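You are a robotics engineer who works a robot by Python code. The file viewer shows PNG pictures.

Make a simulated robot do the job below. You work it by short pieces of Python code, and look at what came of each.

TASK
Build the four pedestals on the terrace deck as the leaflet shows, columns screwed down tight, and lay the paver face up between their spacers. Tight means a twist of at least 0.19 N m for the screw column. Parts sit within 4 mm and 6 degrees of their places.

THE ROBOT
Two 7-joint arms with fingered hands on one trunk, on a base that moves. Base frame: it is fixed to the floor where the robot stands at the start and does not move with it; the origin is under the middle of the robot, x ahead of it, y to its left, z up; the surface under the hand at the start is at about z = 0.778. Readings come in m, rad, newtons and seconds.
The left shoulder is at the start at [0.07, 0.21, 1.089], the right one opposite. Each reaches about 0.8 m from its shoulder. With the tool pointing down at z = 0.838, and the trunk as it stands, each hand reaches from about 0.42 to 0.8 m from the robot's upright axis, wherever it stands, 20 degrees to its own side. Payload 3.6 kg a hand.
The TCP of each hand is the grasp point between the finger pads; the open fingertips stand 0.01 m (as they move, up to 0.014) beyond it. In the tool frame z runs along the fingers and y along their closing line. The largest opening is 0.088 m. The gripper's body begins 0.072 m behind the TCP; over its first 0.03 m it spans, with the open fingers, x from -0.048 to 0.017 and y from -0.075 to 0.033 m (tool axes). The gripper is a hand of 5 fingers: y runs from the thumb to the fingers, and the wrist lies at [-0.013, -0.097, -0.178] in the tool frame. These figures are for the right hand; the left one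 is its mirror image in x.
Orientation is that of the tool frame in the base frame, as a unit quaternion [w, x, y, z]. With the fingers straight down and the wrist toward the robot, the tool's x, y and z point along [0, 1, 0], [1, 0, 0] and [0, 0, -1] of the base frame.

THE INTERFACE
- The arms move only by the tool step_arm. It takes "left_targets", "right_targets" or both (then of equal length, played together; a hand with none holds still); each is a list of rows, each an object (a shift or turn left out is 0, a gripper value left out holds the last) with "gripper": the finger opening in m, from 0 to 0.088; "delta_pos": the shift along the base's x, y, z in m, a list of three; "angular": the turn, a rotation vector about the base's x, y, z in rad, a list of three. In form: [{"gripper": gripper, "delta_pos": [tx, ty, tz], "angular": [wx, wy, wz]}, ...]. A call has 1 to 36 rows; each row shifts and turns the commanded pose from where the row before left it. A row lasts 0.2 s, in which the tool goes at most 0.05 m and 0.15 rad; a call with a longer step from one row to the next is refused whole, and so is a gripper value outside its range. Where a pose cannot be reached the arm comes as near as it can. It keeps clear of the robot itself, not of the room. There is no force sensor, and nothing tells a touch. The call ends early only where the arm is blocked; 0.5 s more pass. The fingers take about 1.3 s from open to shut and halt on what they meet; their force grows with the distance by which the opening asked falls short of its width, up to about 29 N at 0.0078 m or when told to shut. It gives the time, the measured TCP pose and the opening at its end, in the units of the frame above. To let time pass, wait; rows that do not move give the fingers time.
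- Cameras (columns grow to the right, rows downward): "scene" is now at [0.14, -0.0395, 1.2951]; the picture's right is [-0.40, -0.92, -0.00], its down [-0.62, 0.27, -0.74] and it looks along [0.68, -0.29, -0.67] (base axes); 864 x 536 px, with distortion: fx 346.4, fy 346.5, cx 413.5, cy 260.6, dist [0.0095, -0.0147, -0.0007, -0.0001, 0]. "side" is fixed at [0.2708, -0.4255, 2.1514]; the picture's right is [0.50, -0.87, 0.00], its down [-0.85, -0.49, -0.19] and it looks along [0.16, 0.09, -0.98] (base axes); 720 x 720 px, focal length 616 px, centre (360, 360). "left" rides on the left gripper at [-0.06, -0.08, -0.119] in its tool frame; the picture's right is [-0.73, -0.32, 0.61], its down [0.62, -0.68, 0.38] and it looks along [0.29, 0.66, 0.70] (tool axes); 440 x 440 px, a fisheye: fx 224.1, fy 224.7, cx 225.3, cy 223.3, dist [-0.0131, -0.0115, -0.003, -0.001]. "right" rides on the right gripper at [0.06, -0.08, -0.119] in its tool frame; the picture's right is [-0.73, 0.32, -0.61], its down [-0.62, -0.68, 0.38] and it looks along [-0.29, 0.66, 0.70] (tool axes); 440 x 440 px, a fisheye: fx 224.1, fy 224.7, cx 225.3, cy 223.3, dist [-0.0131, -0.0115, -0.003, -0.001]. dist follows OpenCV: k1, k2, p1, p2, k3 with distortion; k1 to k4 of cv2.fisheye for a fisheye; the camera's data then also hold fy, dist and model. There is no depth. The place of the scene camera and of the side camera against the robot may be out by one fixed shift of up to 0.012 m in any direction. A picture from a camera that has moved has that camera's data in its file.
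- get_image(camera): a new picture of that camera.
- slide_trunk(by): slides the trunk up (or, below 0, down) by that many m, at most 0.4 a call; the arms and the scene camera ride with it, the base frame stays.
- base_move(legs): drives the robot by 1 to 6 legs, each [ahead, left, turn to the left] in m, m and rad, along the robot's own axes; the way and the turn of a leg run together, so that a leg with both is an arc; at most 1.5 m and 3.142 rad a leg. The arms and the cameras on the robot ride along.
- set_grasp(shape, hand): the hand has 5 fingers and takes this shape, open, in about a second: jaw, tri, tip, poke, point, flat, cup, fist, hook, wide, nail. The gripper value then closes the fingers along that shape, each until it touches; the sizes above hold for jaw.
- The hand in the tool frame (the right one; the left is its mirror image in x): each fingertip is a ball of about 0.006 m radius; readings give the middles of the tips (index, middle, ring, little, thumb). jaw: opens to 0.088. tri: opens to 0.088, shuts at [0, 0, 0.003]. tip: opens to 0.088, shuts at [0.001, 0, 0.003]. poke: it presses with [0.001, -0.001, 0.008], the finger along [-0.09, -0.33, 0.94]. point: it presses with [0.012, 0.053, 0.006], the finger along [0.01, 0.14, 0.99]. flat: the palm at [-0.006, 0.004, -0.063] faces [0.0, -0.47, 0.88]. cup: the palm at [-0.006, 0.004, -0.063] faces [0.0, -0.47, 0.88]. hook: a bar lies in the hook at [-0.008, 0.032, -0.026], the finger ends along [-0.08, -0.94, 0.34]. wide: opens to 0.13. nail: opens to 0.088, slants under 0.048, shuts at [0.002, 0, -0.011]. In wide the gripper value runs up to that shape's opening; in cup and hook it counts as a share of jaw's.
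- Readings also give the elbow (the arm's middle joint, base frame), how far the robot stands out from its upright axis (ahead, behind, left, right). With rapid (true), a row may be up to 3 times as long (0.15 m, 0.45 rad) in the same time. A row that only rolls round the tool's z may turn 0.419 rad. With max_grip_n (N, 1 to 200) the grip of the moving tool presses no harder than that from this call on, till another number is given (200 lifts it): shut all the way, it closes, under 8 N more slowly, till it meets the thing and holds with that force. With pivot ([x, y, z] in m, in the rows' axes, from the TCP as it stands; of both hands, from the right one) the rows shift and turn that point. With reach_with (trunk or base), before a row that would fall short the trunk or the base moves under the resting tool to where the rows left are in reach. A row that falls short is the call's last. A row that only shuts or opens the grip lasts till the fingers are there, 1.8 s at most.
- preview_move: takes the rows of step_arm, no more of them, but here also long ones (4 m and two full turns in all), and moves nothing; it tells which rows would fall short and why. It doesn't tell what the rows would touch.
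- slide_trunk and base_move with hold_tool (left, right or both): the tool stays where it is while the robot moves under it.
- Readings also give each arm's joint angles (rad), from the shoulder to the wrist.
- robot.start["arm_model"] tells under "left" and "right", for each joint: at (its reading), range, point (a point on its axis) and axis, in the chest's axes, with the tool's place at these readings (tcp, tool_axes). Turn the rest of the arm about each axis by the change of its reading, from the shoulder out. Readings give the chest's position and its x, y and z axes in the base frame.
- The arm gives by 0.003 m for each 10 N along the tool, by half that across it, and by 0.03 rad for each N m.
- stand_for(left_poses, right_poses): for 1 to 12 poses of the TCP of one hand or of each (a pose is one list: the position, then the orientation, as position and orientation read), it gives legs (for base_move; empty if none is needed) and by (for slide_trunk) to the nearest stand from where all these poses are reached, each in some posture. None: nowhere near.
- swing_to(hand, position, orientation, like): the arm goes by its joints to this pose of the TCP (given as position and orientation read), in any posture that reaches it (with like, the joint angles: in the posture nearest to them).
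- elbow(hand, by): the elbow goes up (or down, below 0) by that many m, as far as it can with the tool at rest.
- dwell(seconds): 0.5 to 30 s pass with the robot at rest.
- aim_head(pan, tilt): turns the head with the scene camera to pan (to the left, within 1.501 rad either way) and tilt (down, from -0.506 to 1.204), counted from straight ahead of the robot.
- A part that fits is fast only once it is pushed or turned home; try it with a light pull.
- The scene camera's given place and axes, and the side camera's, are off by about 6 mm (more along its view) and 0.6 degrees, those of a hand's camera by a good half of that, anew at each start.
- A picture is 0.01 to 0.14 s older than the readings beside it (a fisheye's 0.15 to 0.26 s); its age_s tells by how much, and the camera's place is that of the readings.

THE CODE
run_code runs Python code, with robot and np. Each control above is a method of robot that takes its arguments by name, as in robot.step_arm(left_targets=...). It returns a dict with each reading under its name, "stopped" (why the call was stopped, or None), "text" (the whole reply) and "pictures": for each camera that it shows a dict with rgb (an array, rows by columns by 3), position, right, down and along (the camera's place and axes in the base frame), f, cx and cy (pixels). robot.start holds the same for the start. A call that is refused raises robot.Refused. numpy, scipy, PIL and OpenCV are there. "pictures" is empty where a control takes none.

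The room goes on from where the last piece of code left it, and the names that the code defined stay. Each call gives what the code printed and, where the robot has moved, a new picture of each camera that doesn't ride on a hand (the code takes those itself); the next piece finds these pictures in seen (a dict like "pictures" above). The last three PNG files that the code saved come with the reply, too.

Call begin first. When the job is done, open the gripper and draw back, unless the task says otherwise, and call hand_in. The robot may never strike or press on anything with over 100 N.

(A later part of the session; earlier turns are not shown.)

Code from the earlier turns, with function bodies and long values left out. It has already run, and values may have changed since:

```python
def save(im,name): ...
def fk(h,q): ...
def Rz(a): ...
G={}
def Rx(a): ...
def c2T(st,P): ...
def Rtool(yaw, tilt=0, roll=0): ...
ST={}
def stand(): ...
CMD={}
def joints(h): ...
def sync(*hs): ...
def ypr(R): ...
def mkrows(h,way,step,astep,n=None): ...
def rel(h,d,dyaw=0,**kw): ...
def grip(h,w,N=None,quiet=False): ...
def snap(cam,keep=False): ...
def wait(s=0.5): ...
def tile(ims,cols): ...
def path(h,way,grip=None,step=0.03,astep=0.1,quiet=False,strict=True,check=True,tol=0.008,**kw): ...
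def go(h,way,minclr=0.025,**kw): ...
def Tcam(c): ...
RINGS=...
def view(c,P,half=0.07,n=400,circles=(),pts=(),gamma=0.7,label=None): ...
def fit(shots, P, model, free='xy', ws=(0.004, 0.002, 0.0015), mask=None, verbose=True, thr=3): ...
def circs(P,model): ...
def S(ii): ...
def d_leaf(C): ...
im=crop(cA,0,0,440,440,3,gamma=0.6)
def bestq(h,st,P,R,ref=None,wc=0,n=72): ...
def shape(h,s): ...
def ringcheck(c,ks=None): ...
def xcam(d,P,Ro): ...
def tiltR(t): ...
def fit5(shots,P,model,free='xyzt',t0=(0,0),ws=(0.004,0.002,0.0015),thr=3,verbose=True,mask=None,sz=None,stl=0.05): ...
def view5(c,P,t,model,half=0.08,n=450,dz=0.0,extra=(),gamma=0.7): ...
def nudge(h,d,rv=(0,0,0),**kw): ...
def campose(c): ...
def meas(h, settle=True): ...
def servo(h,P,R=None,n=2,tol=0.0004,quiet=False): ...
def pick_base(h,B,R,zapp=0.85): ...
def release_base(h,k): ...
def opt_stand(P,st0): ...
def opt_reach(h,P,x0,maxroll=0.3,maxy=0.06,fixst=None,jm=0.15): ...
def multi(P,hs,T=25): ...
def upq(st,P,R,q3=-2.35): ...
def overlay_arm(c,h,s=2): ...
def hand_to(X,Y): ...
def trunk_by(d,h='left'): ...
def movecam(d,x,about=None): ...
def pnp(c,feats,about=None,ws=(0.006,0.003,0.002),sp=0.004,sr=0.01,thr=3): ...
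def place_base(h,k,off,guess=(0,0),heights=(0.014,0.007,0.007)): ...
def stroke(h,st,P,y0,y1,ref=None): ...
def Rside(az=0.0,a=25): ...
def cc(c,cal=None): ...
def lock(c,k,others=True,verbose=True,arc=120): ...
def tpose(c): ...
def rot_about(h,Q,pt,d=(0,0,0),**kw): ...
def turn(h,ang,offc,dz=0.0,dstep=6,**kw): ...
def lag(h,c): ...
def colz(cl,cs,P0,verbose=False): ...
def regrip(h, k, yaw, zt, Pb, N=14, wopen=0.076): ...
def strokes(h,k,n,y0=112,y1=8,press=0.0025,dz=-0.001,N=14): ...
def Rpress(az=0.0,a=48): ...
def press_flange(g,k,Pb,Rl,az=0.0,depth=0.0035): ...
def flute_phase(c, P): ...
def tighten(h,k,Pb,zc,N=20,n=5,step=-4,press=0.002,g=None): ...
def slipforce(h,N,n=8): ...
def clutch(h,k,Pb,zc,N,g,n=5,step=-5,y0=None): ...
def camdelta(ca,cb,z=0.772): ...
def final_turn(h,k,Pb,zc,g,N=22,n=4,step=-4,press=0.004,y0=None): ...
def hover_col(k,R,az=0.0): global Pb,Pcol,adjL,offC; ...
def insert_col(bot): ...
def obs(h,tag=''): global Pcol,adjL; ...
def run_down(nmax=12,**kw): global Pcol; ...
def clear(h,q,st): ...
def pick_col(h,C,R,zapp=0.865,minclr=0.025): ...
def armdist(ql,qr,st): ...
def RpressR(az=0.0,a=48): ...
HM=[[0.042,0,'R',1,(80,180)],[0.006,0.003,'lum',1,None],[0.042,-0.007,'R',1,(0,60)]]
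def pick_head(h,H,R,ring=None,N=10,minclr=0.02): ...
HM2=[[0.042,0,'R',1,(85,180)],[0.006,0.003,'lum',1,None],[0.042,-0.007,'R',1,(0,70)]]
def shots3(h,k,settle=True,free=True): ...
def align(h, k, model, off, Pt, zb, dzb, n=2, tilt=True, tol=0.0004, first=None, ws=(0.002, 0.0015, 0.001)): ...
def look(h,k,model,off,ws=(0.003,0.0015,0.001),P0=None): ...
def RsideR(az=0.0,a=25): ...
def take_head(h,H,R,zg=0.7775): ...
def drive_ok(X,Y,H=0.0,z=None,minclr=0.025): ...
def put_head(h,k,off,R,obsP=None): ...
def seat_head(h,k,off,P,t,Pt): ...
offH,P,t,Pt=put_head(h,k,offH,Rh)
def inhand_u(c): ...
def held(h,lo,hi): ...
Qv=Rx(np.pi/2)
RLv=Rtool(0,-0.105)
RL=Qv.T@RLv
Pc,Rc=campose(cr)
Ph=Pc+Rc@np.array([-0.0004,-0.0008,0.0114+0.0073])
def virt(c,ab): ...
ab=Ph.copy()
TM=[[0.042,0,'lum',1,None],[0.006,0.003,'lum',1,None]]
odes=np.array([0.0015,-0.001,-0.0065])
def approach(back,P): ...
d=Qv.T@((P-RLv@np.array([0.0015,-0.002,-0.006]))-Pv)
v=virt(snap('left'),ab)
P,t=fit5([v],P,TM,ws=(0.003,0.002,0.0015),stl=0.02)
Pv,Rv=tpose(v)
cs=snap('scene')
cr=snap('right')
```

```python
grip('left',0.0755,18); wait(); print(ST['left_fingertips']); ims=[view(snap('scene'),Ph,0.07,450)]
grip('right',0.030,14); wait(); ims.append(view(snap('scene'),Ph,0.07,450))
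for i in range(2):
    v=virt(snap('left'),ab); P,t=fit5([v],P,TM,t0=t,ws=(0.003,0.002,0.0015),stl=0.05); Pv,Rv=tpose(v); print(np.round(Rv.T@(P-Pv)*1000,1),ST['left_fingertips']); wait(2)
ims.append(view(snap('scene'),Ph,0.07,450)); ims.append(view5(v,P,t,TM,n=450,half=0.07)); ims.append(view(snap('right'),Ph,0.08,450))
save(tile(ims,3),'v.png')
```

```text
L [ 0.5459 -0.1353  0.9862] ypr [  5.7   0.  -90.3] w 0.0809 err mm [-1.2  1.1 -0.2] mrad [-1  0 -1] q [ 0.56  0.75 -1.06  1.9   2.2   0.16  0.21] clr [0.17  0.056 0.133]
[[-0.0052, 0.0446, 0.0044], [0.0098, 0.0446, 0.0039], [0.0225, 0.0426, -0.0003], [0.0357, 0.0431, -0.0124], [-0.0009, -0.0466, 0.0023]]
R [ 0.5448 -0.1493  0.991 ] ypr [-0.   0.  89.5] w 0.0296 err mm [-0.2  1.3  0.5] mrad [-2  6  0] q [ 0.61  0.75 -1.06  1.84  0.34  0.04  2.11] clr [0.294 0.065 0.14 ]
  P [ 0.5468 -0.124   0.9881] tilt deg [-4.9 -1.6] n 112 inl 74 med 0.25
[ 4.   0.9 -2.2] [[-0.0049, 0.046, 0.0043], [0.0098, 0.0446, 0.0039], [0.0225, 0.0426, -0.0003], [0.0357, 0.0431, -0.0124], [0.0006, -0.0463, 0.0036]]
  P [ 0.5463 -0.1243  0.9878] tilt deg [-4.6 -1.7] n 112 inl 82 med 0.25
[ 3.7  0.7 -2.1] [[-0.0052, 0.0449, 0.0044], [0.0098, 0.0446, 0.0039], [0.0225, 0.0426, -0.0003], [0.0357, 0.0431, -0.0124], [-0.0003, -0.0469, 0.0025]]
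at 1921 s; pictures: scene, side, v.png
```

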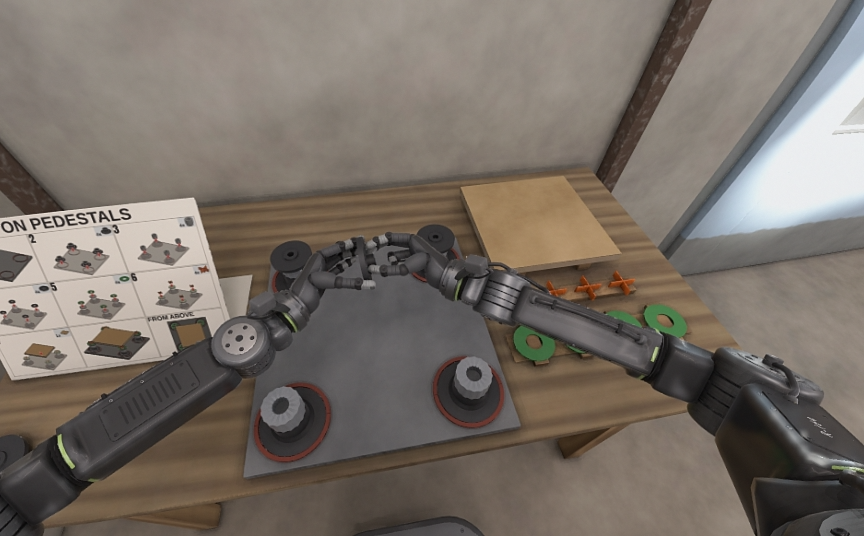

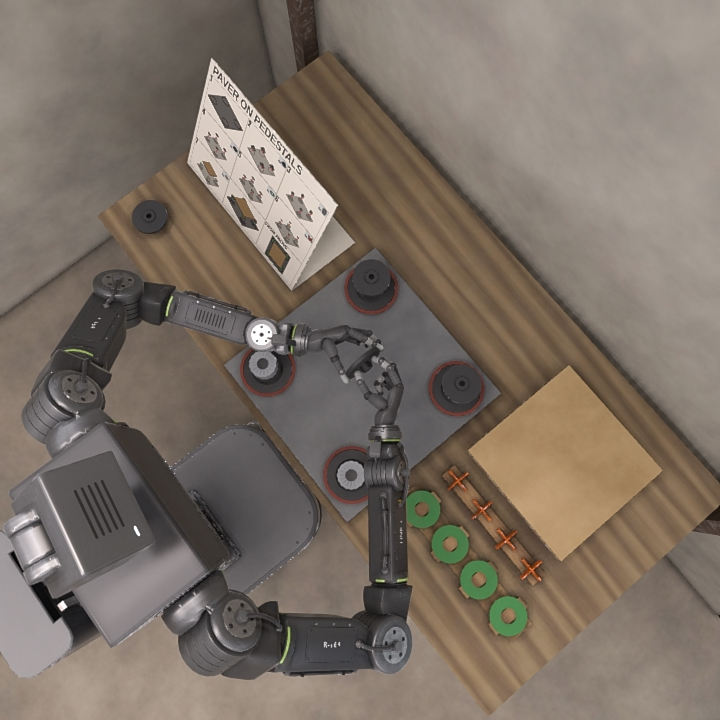

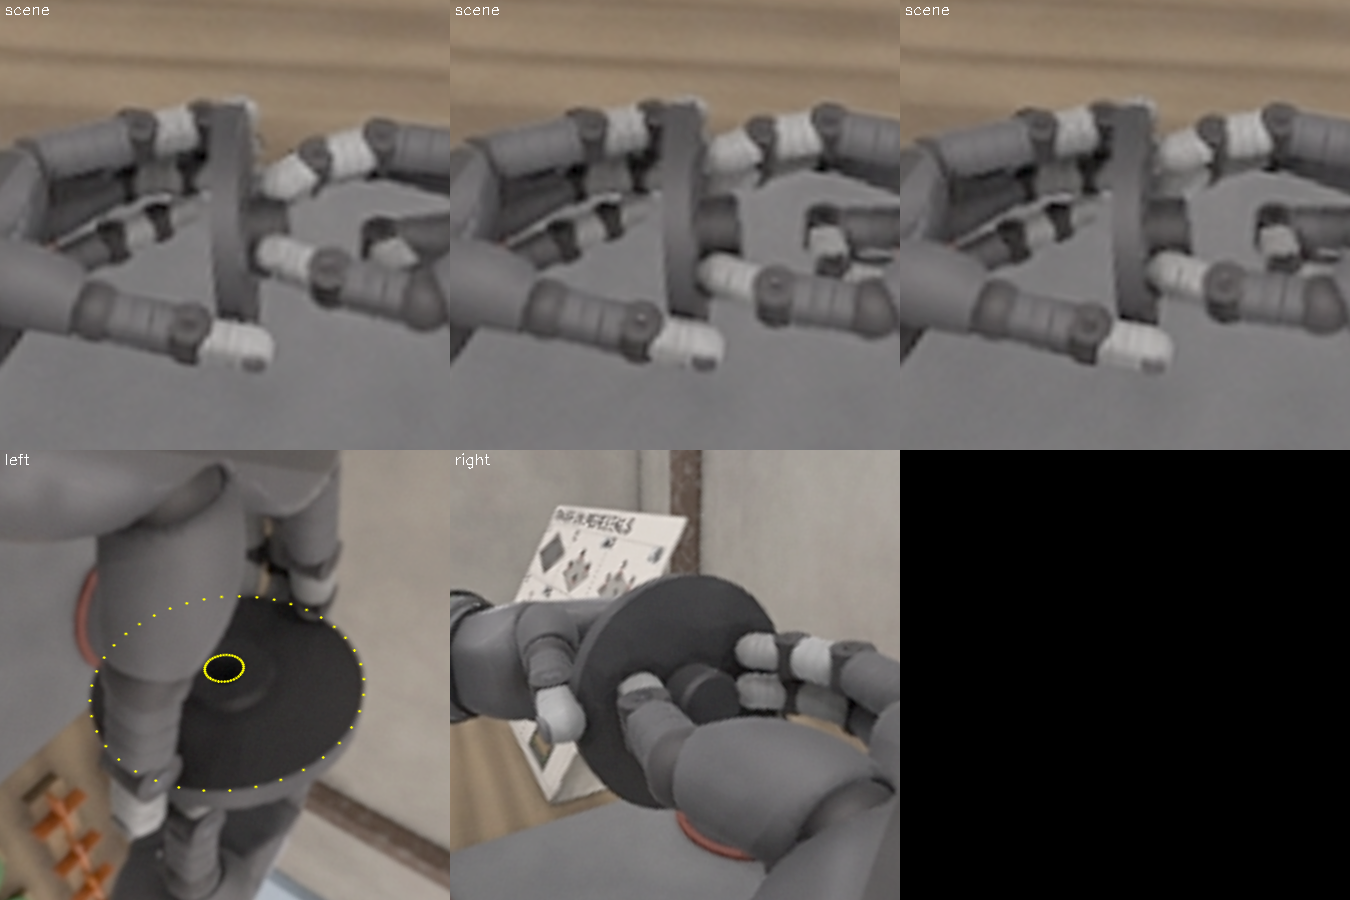

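```python
def inhand(h,off,t0,model=HM,others=()):
    c=snap(h); Pc,Rc=campose(c); P,t=fit5([c]+[snap(o) for o in others],Pc+Rc@off,model,t0=t0,ws=(0.003,0.002,0.0015),verbose=False); o=Rc.T@(P-Pc)
    print('  in hand',np.round(o*1000,1),'tilt',np.round(np.degrees(t),1),np.round(np.array(ST[h+'_fingertips'])[[0,1,2,4],1],4)); return o,t,view5(c,P,t,model,half=0.07,n=400)
grip('right',0.04,14,quiet=True); rel('right',(0,-0.03,0),step=0.01,quiet=True); rel('right',(0,-0.08,0.0),quiet=True); held('left',0.087,0.095)
RLf=Rx(np.radians(3))@RLv
for w_ in [((0.545,-0.125,0.96),Rx(np.radians(-45))@RLv),((0.545,-0.11,0.93),RLf)]:
    go('left',[w_],step=0.02,astep=0.07); held('left',0.087,0.095)
wait(); offH,t,im=inhand('left',np.array([0.0037,0.0007,-0.0022]),(-0.03,-0.03),others=('right',)); wait(2); offH,t,im2=inhand('left',offH,t,others=('right',))
Pc,Rc=campose(snap('left')); save(tile([im,im2,view(snap('right'),Pc,0.07,400)],3),'v.png')
```

```text
L [ 0.546  -0.1252  0.9609] ypr [  4.4  -4.4 -48.4] w 0.0848 err mm [ 1.  -0.2  0.9] mrad [-56  -6  -2] q [ 1.95  0.47 -2.55  2.07  2.86  0.7   0.2 ] clr [0.198 0.14  0.179]
PREVIEW: left hand would fall short: row 1, 2, 3, 4, 5, 6, 7, 8, 9, 10, 11, 12 (row 1: joint 3, 5 at its end (1 is at the shoulder); short by 0.001 m and 0.052 rad; another posture of the arm reaches the last pose; with reach_with the robot looks for a place from which the rows are in reach)
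left fingertips at the last pose, as now bent (base frame): [[0.507, -0.321, 0.931], [0.512, -0.308, 0.931], [0.517, -0.295, 0.935], [0.521, -0.282, 0.948], [0.425, -0.283, 0.924]]
Traceback (most recent call last):
  File "code153", line 7, in <module>
    go('left',[w_],step=0.02,astep=0.07); held('left',0.087,0.095)
    ~~^^^^^^^^^^^^^^^^^^^^^^^^^^^^^^^^^^
  File "code16", line 15, in go
    return path(h,way,**kw)
  File "code14", line 9, in path
    print('PREVIEW:',pv['text'][:900]); raise Halt('preview')
                                        ^^^^^^^^^^^^^^^^^^^^^
Halt: preview
at 1927 s; pictures: scene, side
```

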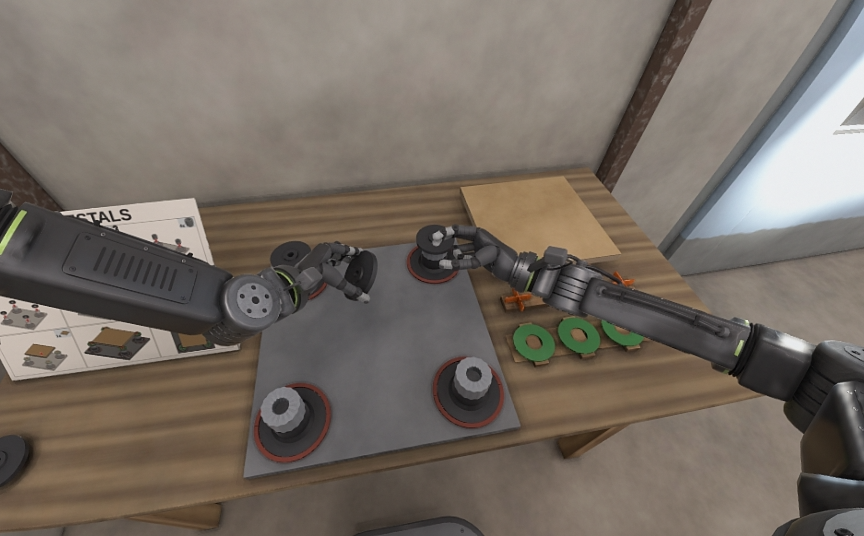

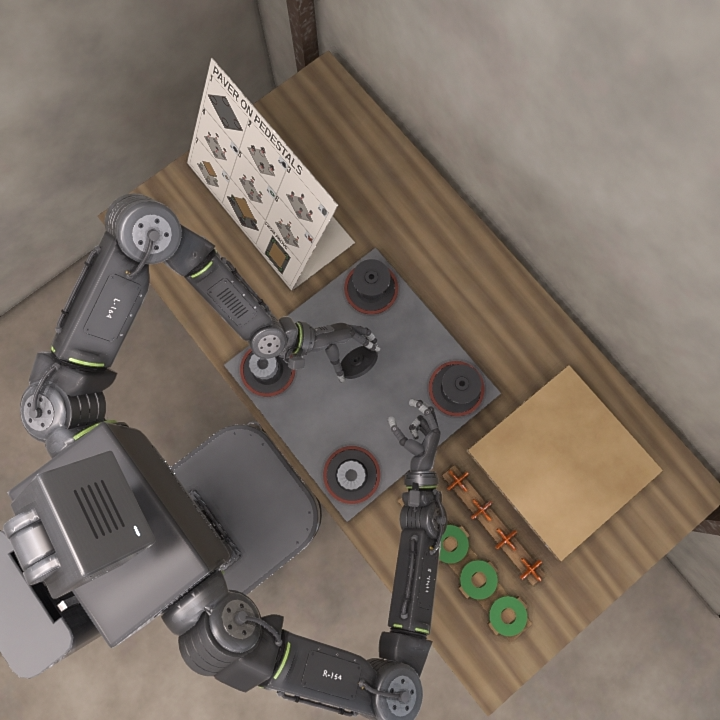

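```python
sync('left'); q0=joints('left'); print(q0,G['left']['rng'].T)
st=stand()
def fkT(h,q,st=None):
    st=st or stand(); P,R,_,_=fk(h,np.array(q)); return c2T(st,P),Rz(st[2])@R
qt=bestq('left',st,(0.545,-0.08,0.96),RLf); print(qt)
qb=q0.copy(); qb[4]=2.5; qb[5]=0.0; qb[6]=0.4; qb[2]=-2.4; qb[1]=0.55
qc=qb.copy(); qc[4]=2.0; qc[5]=-0.4; qc[6]=0.6; qc[2]=-2.2; qc[1]=0.6; qc[3]=1.9
Qs=[q0+(qb-q0)*a for a in (0.33,0.66,1)]+[qb+(qc-qb)*a for a in (0.5,1)]+[qc+(qt-qc)*a for a in (0.25,0.5,0.75,1)]
wayL=[]
for q in Qs:
    P_,R_=fkT('left',q); wayL.append((P_,R_)); print(np.round(q,2),np.round(P_,3),np.round(ypr(R_)),np.round(clear('left',q,st),3),round(armdist(q,joints('right'),st),3))
print(robot.preview_move(left_targets=mkrows('left',wayL,.03,.1)[0][:36])['text'][:500],len(mkrows('left',wayL,.03,.1)[0]))
```

```text
[ 1.95   0.471 -2.55   2.073  2.855  0.695  0.195] [[-1.1519 -0.4014 -2.5656  0.0349 -2.8623 -1.4137 -3.002 ]
 [ 2.9671  2.5656  2.5656  2.5133  2.8623  1.4137  3.002 ]]
[ 1.9698  0.3686 -2.2654  2.0499  0.8371 -1.1258  1.9658]
[ 1.95  0.5  -2.5   2.07  2.74  0.47  0.26] [ 0.51  -0.152  0.966] [ -7.   2. -50.] [0.224 0.148 0.182] 0.111
[ 1.95  0.52 -2.45  2.07  2.62  0.24  0.33] [ 0.473 -0.165  0.97 ] [-17.   7. -51.] [0.228 0.157 0.184] 0.101
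[ 1.95  0.55 -2.4   2.07  2.5   0.    0.4 ] [ 0.437 -0.164  0.972] [-27.  13. -50.] [0.232 0.165 0.186] 0.099
[ 1.95  0.57 -2.3   1.99  2.25 -0.2   0.5 ] [ 0.459 -0.156  0.987] [-33.  10. -43.] [0.224 0.194 0.208] 0.097
[ 1.95  0.6  -2.2   1.9   2.   -0.4   0.6 ] [ 0.497 -0.136  0.999] [-35.   8. -32.] [0.218 0.226 0.23 ] 0.104
[ 1.95  0.54 -2.22  1.94  1.71 -0.58  0.94] [ 0.481 -0.116  0.967] [-30.  17. -21.] [0.236 0.211 0.202] 0.124
[ 1.96  0.48 -2.23  1.97  1.42 -0.76  1.28] [ 0.488 -0.093  0.946] [-19.  18.  -8.] [0.222 0.201 0.188] 0.148
[ 1.96  0.43 -2.25  2.01  1.13 -0.94  1.62] [ 0.513 -0.079  0.943] [-8.  9.  2.] [0.2   0.197 0.191] 0.151
[ 1.97  0.37 -2.27  2.05  0.84 -1.13  1.97] [ 0.545 -0.08   0.961] [-0. -6.  3.] [0.193 0.199 0.21 ] 0.134
every row is in reach
left fingertips at the last pose, as now bent (base frame): [[0.517, -0.292, 0.961], [0.522, -0.279, 0.962], [0.527, -0.266, 0.967], [0.53, -0.254, 0.98], [0.434, -0.255, 0.954]] 26
at 1927 s; pictures: scene, side
```

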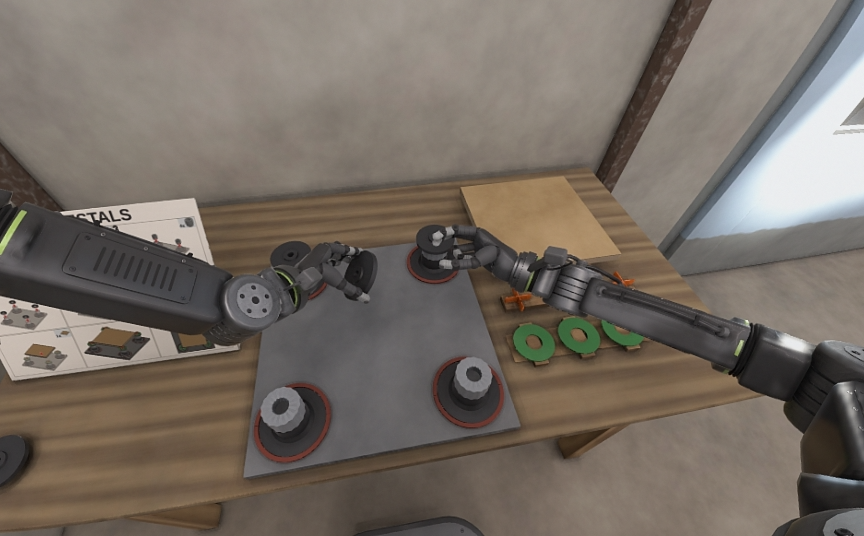

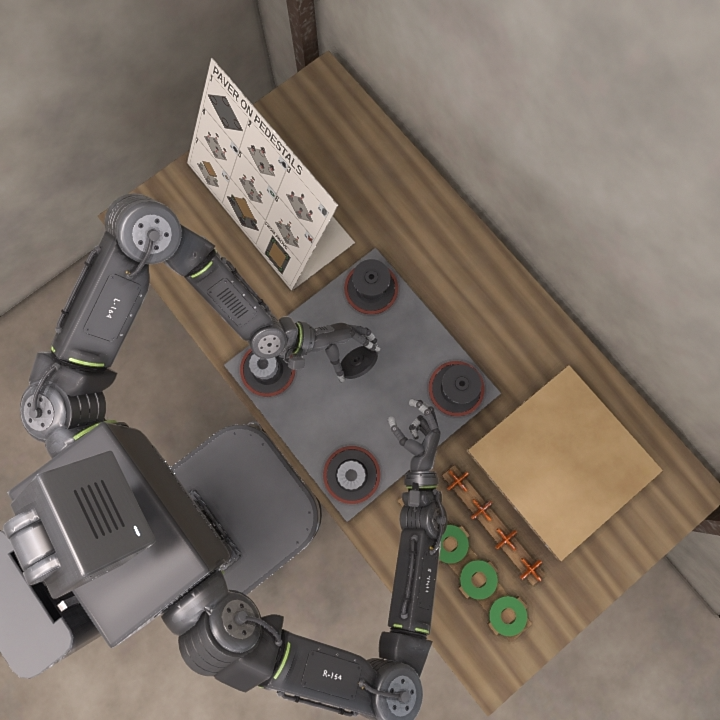

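```python
for w_ in wayL:
    go('left',[w_],step=0.02,astep=0.07); held('left',0.087,0.095)
go('left',[((0.545,-0.10,0.93),RLf)],step=0.02)
wait(); offH,t,im=inhand('left',np.array([0.0037,0.0007,-0.0022]),(-0.03,-0.03),others=('right',)); wait(2); offH,t,im2=inhand('left',offH,t,others=('right',))
Pc,Rc=campose(snap('left')); save(tile([im,im2,view(snap('right'),Pc,0.07,400)],3),'v.png')
```

```text
L [ 0.5108 -0.1526  0.966 ] ypr [ -6.8   1.5 -49.9] w 0.0794 err mm [ 1.  -0.7 -0.5] mrad [ 8 -2  0] q [ 1.95  0.5  -2.49  2.08  2.76  0.46  0.23] clr [0.225 0.149 0.182]
L [ 0.4723 -0.1661  0.9697] ypr [-17.6   7.5 -50.7] w 0.0797 err mm [-0.4 -1.5 -0.7] mrad [ 6  2 -4] q [ 1.94  0.53 -2.43  2.07  2.69  0.22  0.25] clr [0.229 0.158 0.185]
L [ 0.4374 -0.166   0.9721] ypr [-27.5  13.5 -49.7] w 0.0797 err mm [ 0.5 -2.3 -0.1] mrad [ 8  3 -4] q [ 1.96  0.55 -2.4   2.07  2.65 -0.    0.25] clr [0.233 0.166 0.187]
L [ 0.4583 -0.1569  0.9863] ypr [-33.4  10.2 -42.5] w 0.0797 err mm [-1.  -0.6 -0.6] mrad [ 5 -1 -1] q [ 1.99  0.55 -2.35  1.99  2.41 -0.17  0.36] clr [0.225 0.195 0.209]
L [ 0.4955 -0.1359  0.9967] ypr [-35.2   8.3 -31.7] w 0.0797 err mm [-1.4 -0.4 -2.5] mrad [ 5 -1 -8] q [ 2.06  0.52 -2.34  1.9   2.25 -0.3   0.41] clr [0.218 0.226 0.23 ]
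L [ 0.4805 -0.1167  0.9669] ypr [-29.6  17.4 -21.3] w 0.0804 err mm [-0.9 -1.   0.2] mrad [ 4  2 -2] q [ 2.15  0.37 -2.48  1.94  2.03 -0.34  0.77] clr [0.237 0.211 0.203]
L [ 0.4884 -0.0944  0.9461] ypr [-19.   18.3  -7.8] w 0.0804 err mm [ 0.2 -1.  -0.4] mrad [ 8  2 -5] q [ 2.21  0.24 -2.56  1.97  1.62 -0.42  1.31] clr [0.222 0.201 0.189]
L [ 0.512  -0.0805  0.943 ] ypr [-8.3  9.7  1.8] w 0.0805 err mm [-0.6 -1.8 -0.5] mrad [ 6  5 -5] q [ 2.18  0.2  -2.52  2.01  1.2  -0.66  1.78] clr [0.201 0.197 0.192]
L [ 0.5447 -0.081   0.9613] ypr [-0.6 -5.6  3.4] w 0.0802 err mm [-0.5 -1.4  0.7] mrad [ 7  7 -5] q [ 2.08  0.27 -2.38  2.05  0.88 -1.02  2.06] clr [0.194 0.201 0.212]
L [ 0.5444 -0.1011  0.9303] ypr [-0.6 -5.6  3.4] w 0.0802 err mm [-0.6 -1.1  0.3] mrad [ 7  7 -4] q [ 1.9   0.28 -2.27  1.98  0.81 -1.13  2.02] clr [0.208 0.179 0.182]
  in hand [ 4.3 -1.1 -0.5] tilt [-1.  -1.1] [ 0.0434  0.0429  0.0404 -0.0467]
  in hand [ 4.4 -1.  -0.3] tilt [-0.6 -1.1] [ 0.0434  0.0429  0.0404 -0.0467]
at 1943 s; pictures: scene, side, v.png
```

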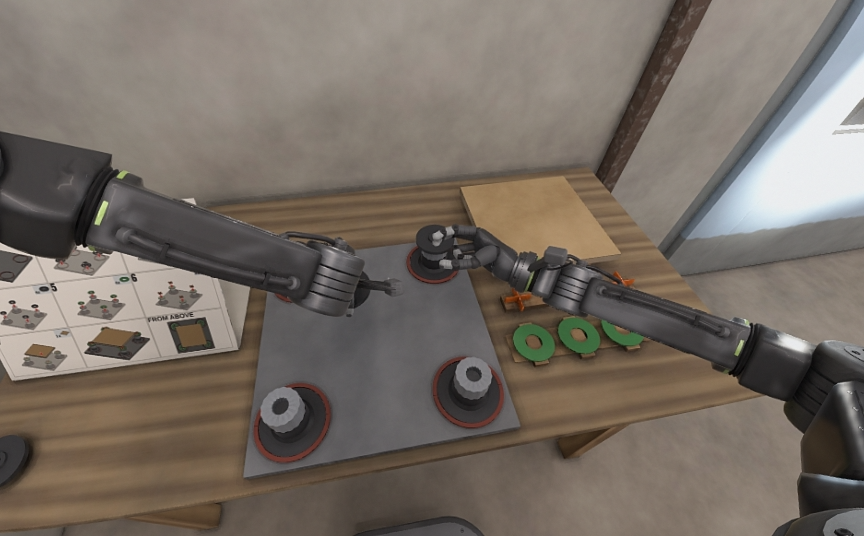

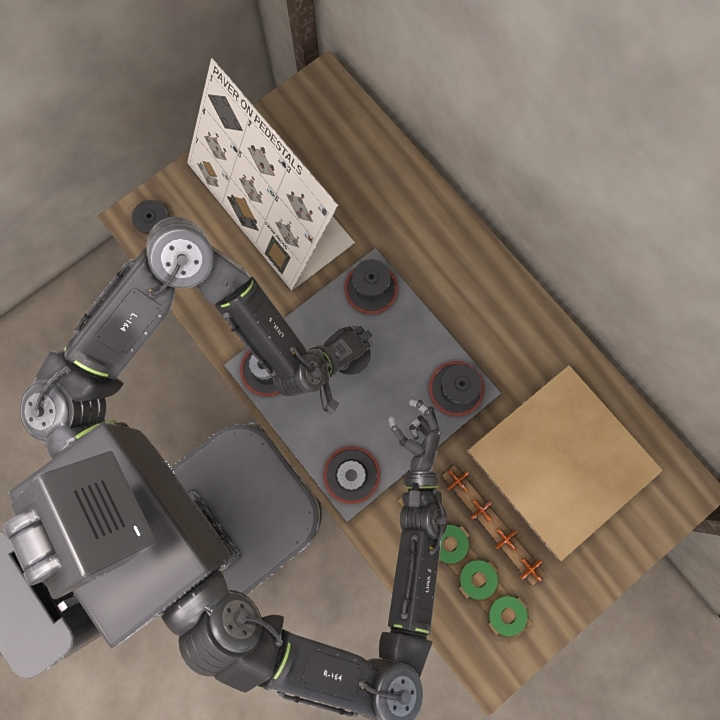

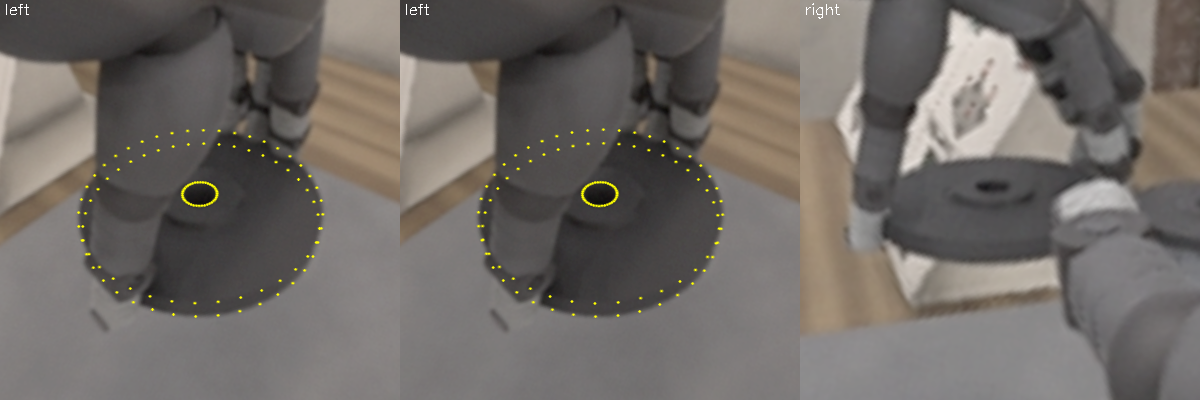

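```python
h='left'
go(h,[((0.545,-0.11,0.815),RLf)],step=0.03,quiet=True); c=lock(meas(h),'NR',verbose=False); Pc,Rc=tpose(c); P,t=fit5([c],Pc+Rc@offH,HM,ws=(0.003,0.0015)); print(np.round(Rc.T@(P-Pc)*1000,1),ST['left_fingertips'])
rel(h,(0,0,0.7988-P[2]),step=0.006); print(lag(h,snap(h)))
grip(h,0.11,10); rel(h,(0,0,0.02),step=0.007,quiet=True); rel(h,(0,0,0.03)); c=meas(h); P,t=fit5([c,snap('scene')],np.array([P[0],P[1],0.7993]),HM2,ws=(0.004,0.002,0.0015)); Hd=P.copy()
save(tile([view5(c,P,t,HM2,n=450,half=0.07),view(snap('right'),P,0.07,450)],2),'v.png')
```

```text
P [ 0.5435 -0.1043  0.8148] tilt deg [-1.5 -3.6] n 116 inl 79 med 0.25
[ 6.1 -1.4  1.3] [[-0.0047, 0.042, 0.0045], [0.0097, 0.0429, 0.0046], [0.0227, 0.0404, 0.0013], [0.0363, 0.041, -0.0132], [0.0003, -0.0457, 0.0022]]
L [ 0.5444 -0.1111  0.8006] ypr [-0.6 -5.6  3.4] w 0.0801 err mm [-0.  -0.3  1.2] mrad [ 3  1 -4] q [ 1.49  0.22 -2.26  1.72  0.51 -1.15  2.05] clr [0.205 0.079 0.051]
(array([ 1. , -0.1,  0.4]), array([ 3.3,  1.8, -1.5]))
L [ 0.5446 -0.1113  0.8002] ypr [-0.6 -5.6  3.4] w 0.1089 err mm [ 0.1 -0.5  0.8] mrad [ 3  1 -4] q [ 1.49  0.22 -2.26  1.72  0.51 -1.15  2.05] clr [0.205 0.078 0.05 ]
L [ 0.5434 -0.1105  0.8468] ypr [-0.4 -5.6  3.3] w 0.1089 err mm [-1.1  0.3 -2.6] mrad [ 1  2 -1] q [ 1.61  0.26 -2.24  1.84  0.6  -1.19  2.02] clr [0.207 0.111 0.099]
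  P [ 0.5433 -0.1063  0.799 ] tilt deg [0.1 0.3] n 161 inl 128 med 0.19
at 1950 s; pictures: scene, side, v.png
```

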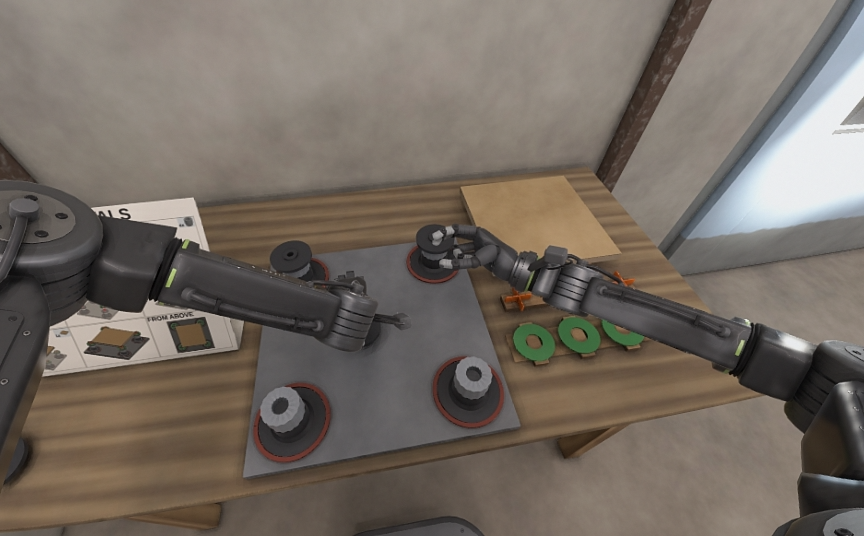

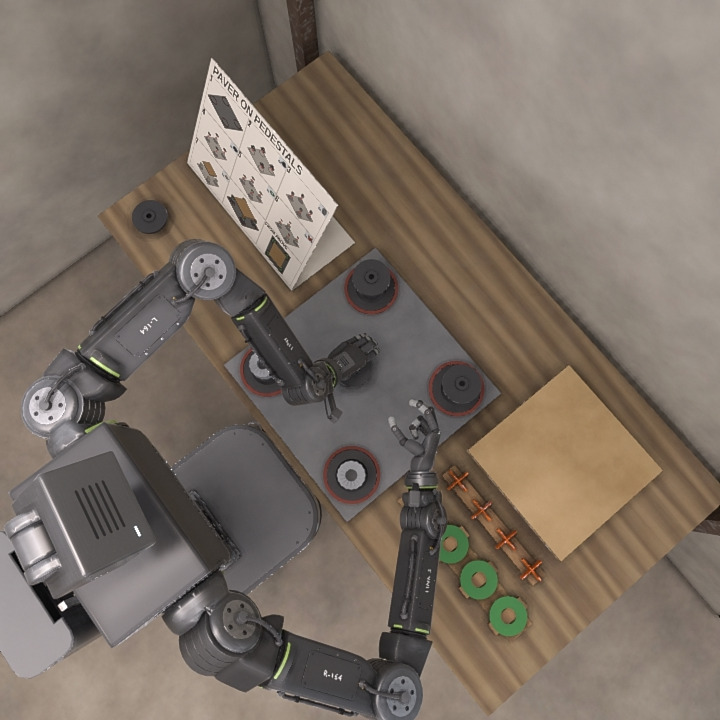

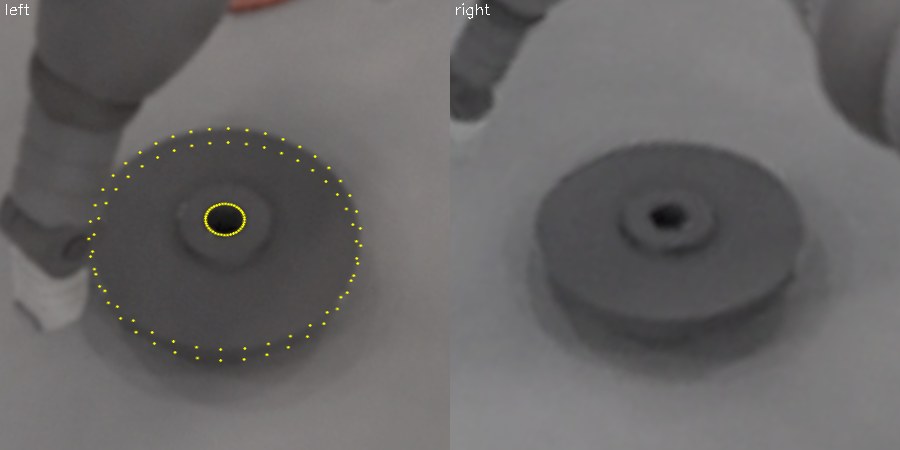

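```python
go(h,[((0.545,-0.09,0.95),Rtool(-0.2))]); shape('right','poke'); go('right',[((0.50,-0.30,0.98),RsideR(-0.1,30))])
drive_ok(-0.06,-0.33,0.0); k='NR'
Po=np.array([*RINGS[k],0.885])+[-0.06,-0.15,0]; go('right',[(Po+[0,0,0.05],RsideR(-0.1,30)),(Po,RsideR(-0.1,30))])
def take_head(h,H,R,depth=0.0065,N=10):
    off=R@np.array([0.004 if h=='right' else -0.004,0.002,0]); z=H[2]; grip(h,0.108,N,quiet=True)
    go(h,[((H[0]+off[0],H[1]+off[1],max(z+0.055,min(0.93,CMD[h][0][2]))),R),((H[0]+off[0],H[1]+off[1],z+0.055),R)],quiet=True); c=meas(h)
    P,_=fit([c],H,HM2,'xy',ws=(0.005,0.002,0.0015))
    go(h,[((P[0]+off[0],P[1]+off[1],z+0.016),R)],step=0.012,quiet=True); c=meas(h)
    Q,_=fit([c],P,HM2,'xyz',ws=(0.003,0.0015)); P,_=fit([c],P,HM2,'xy',ws=(0.003,0.0015))
    go(h,[((P[0]+off[0],P[1]+off[1],z-depth+0.001),R)],step=0.007,quiet=True); c0=meas(h)
    P,_=fit([c0],P,HM2,'xy',ws=(0.003,0.002,0.0015)); e=P+off-[0,0,depth]-campose(c0)[0]; print('  to go',np.round(e*1000,1))
    if np.linalg.norm(e)>0.001: rel(h,np.clip(e,-0.002,0.002),quiet=True); wait()
    grip(h,0.0,6,quiet=True); wait(); c1=snap(h); grip(h,0.0,N,quiet=True); wait(); print(ST[h+'_fingertips'],ST[h+'_grip_width'])
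    rel(h,(0,0,0.012),step=0.006,quiet=True); wait(); ims=[view(c0,P,0.07,400,circs(P,HM2)),view(c1,P,0.07,400,circs(P,HM2))]
    o=np.array([-0.005 if h=='right' else 0.005,-0.003,-depth]); t=(0,-0.03)
    for i in range(3):
        o,t,im=inhand(h,o,t,HM2); ims.append(im)
        if i<2: P0=CMD[h][0]; path(h,[(P0+[0.015,0,0.012],None),(P0,None),(P0+[0,0.015,0.012],None),(P0,None)],quiet=True); wait(2)
    g='left' if h=='right' else 'right'; ims.append(view(snap(g),P+[0,0,0.012],0.07,400))
    save(tile(ims,3),'v.png'); return o,t
R=Rtool(-0.2); offH,t=take_head(h,np.array([Hd[0],Hd[1],0.7993]),R)
```

```text
L [ 0.5471 -0.091   0.9488] ypr [-11.2  -0.1  -0.2] w 0.1089 err mm [ 2.1 -1.  -1.2] mrad [-4 -2  5] q [ 1.88  0.48 -2.17  1.99  0.89 -0.96  1.65] clr [0.204 0.198 0.2  ]
right poke [[0.0008, 0.0052, 0.0037], [-0.0089, -0.003, -0.0354], [-0.0209, -0.0065, -0.0437], [-0.0334, -0.0068, -0.0482], [0.0095, 0.0013, -0.0329]] 0.0
R [ 0.5005 -0.299   0.9801] ypr [-5.9  0.1 60.3] w 0.0 err mm [0.5 1.  0.1] mrad [ 5  2 -2] q [ 1.23  1.34 -1.7   2.16  0.27 -0.14  2.25] clr [0.458 0.157 0.187]
drive clearance [0.204 0.157 0.187]
stand [-0.0593 -0.3328 -0.0005  1.1994] odo [-0.1742, -0.2866, -0.372]
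R [ 0.3334 -0.4367  0.8853] ypr [-5.5  0.1 60.1] w 0.0 err mm [-0.3 -0.5  0.3] mrad [3 2 5] q [ 0.49  1.19 -1.3   2.21 -0.5  -0.32  2.66] clr [0.618 0.223 0.09 ]
  P [ 0.5441 -0.1058  0.7993] n 130 inl 115 med px 0.17 
  P [ 0.5428 -0.1053  0.7984] n 116 inl 105 med px 0.13 
  P [ 0.5422 -0.1056  0.7993] n 115 inl 103 med px 0.21 
  P [ 0.5429 -0.1037  0.7993] n 109 inl 94 med px 0.3 
  to go [ 0.   0.5 -1.3]
[[-0.0045, 0.0424, 0.0031], [0.0091, 0.0428, 0.0023], [0.0235, 0.0381, 0.0006], [0.0357, 0.0379, -0.0104], [0.0005, -0.0477, 0.0021]] 0.0811
  in hand [ 3.6 -1.8 -5.3] tilt [ 1.2 -3.4] [ 0.0424  0.0428  0.0381 -0.0477]
  in hand [ 3.6 -2.2 -4.7] tilt [ 0.7 -3.4] [ 0.0421  0.0422  0.0381 -0.0497]
  in hand [ 3.5 -2.2 -4.7] tilt [ 1.1 -3.4] [ 0.041   0.0422  0.0381 -0.0497]
at 1980 s; pictures: scene, side, v.png
```

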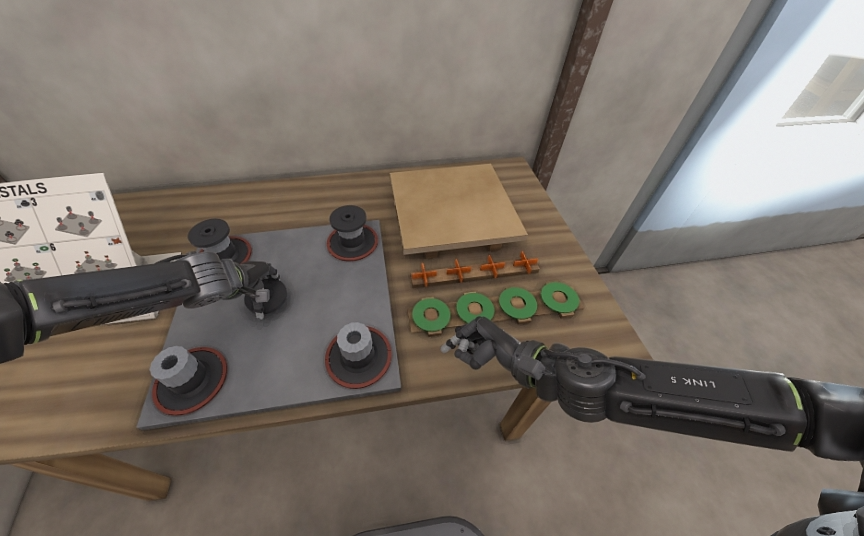

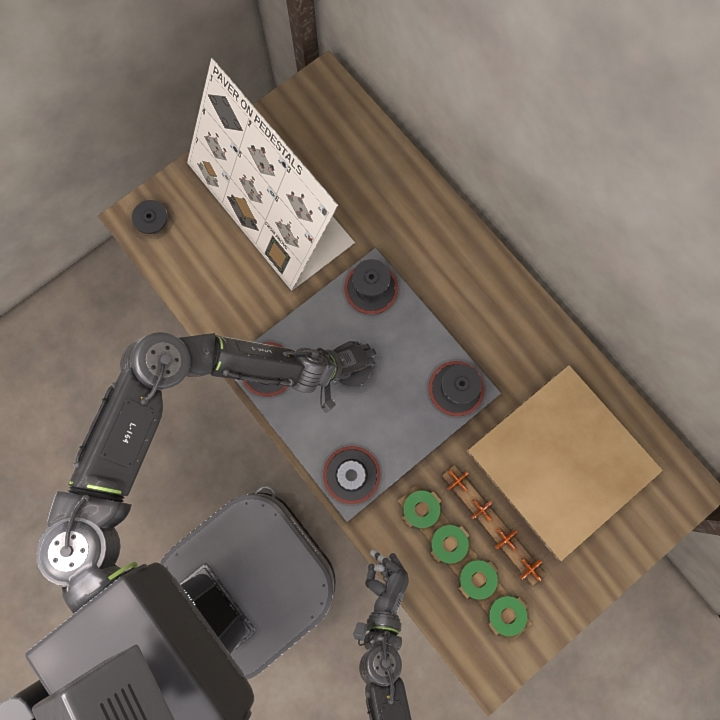

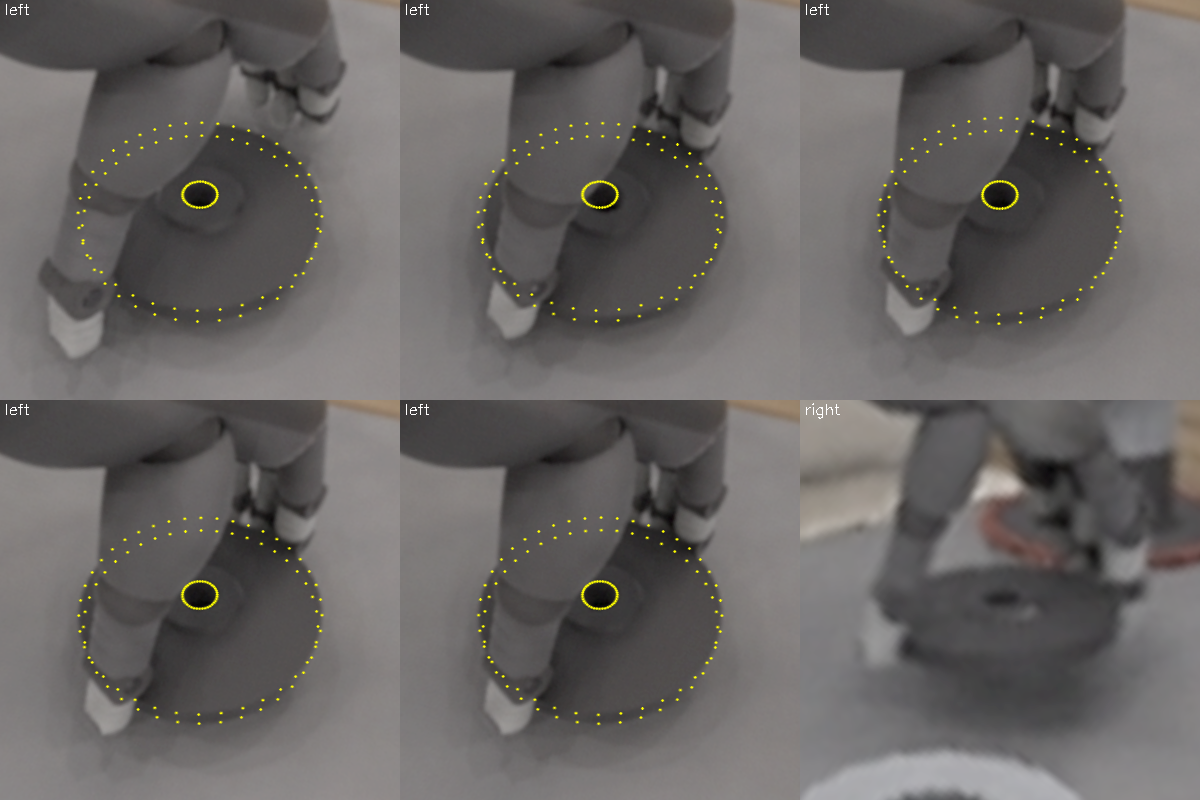

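```python
def put_head(h,k,off,t,Pt):
    R=tiltR(t).T@CMD[h][1]; P0=CMD[h][0]
    go(h,[((P0[0],P0[1],max(P0[2],0.895)),R),(np.array([Pt[0],Pt[1],0.895])-R@off,R)],step=0.02,quiet=True); print(held(h,0.086,0.095))
    off,P,t,C=align(h,k,HM2,off,Pt,Pt[2]+0.004,-0.020,n=2,tol=0.0008,ws=(0.003,0.0015,0.001)); held(h,0.086,0.095)
    save(tile([view5(c_,P,t,HM2+[[0.012,-0.02]],n=450,half=0.07,dz=-0.03,extra=[(*Pt,0.0123)]) for c_ in C],3),'v0.png')
    return off,P,t
Pt=np.array([0.3927,-0.287,0.8545])
offH,P,t=put_head(h,k,offH,t,Pt)
seat_head(h,k,offH,P,t,Pt)
```

```text
0.0917
  part [ 0.3922 -0.287   0.8949] tilt [ 0.2 -0.8] to go [  0.2  -0.1 -16.5] off [ 3.8 -1.9 -3.9]
  part [ 0.3933 -0.2871  0.8788] tilt [ 0.2 -0.4] to go [-0.8  0.1 -0.3] off [ 3.7 -2.  -3.8]
  part [ 0.3923 -0.2876  0.871 ] tilt [ 1.7 -0.3] off [ 3.7 -2.1 -4.7] lag [ 0.  -1.5 -1.2] [ 0.4 -2.5 -1. ]
  part [ 0.3927 -0.2874  0.862 ] tilt [ 0.8 -0.5] off [ 3.9 -2.3 -4.9] lag [ 1.8 -1.3  0.1] [-2.3  3.8 -0.8]
  P [ 0.3929 -0.287   0.8619] tilt deg [ 0.8 -0.3] n 355 inl 343 med 0.15
at 1996 s; pictures: scene, side, v0.png, v.png
```

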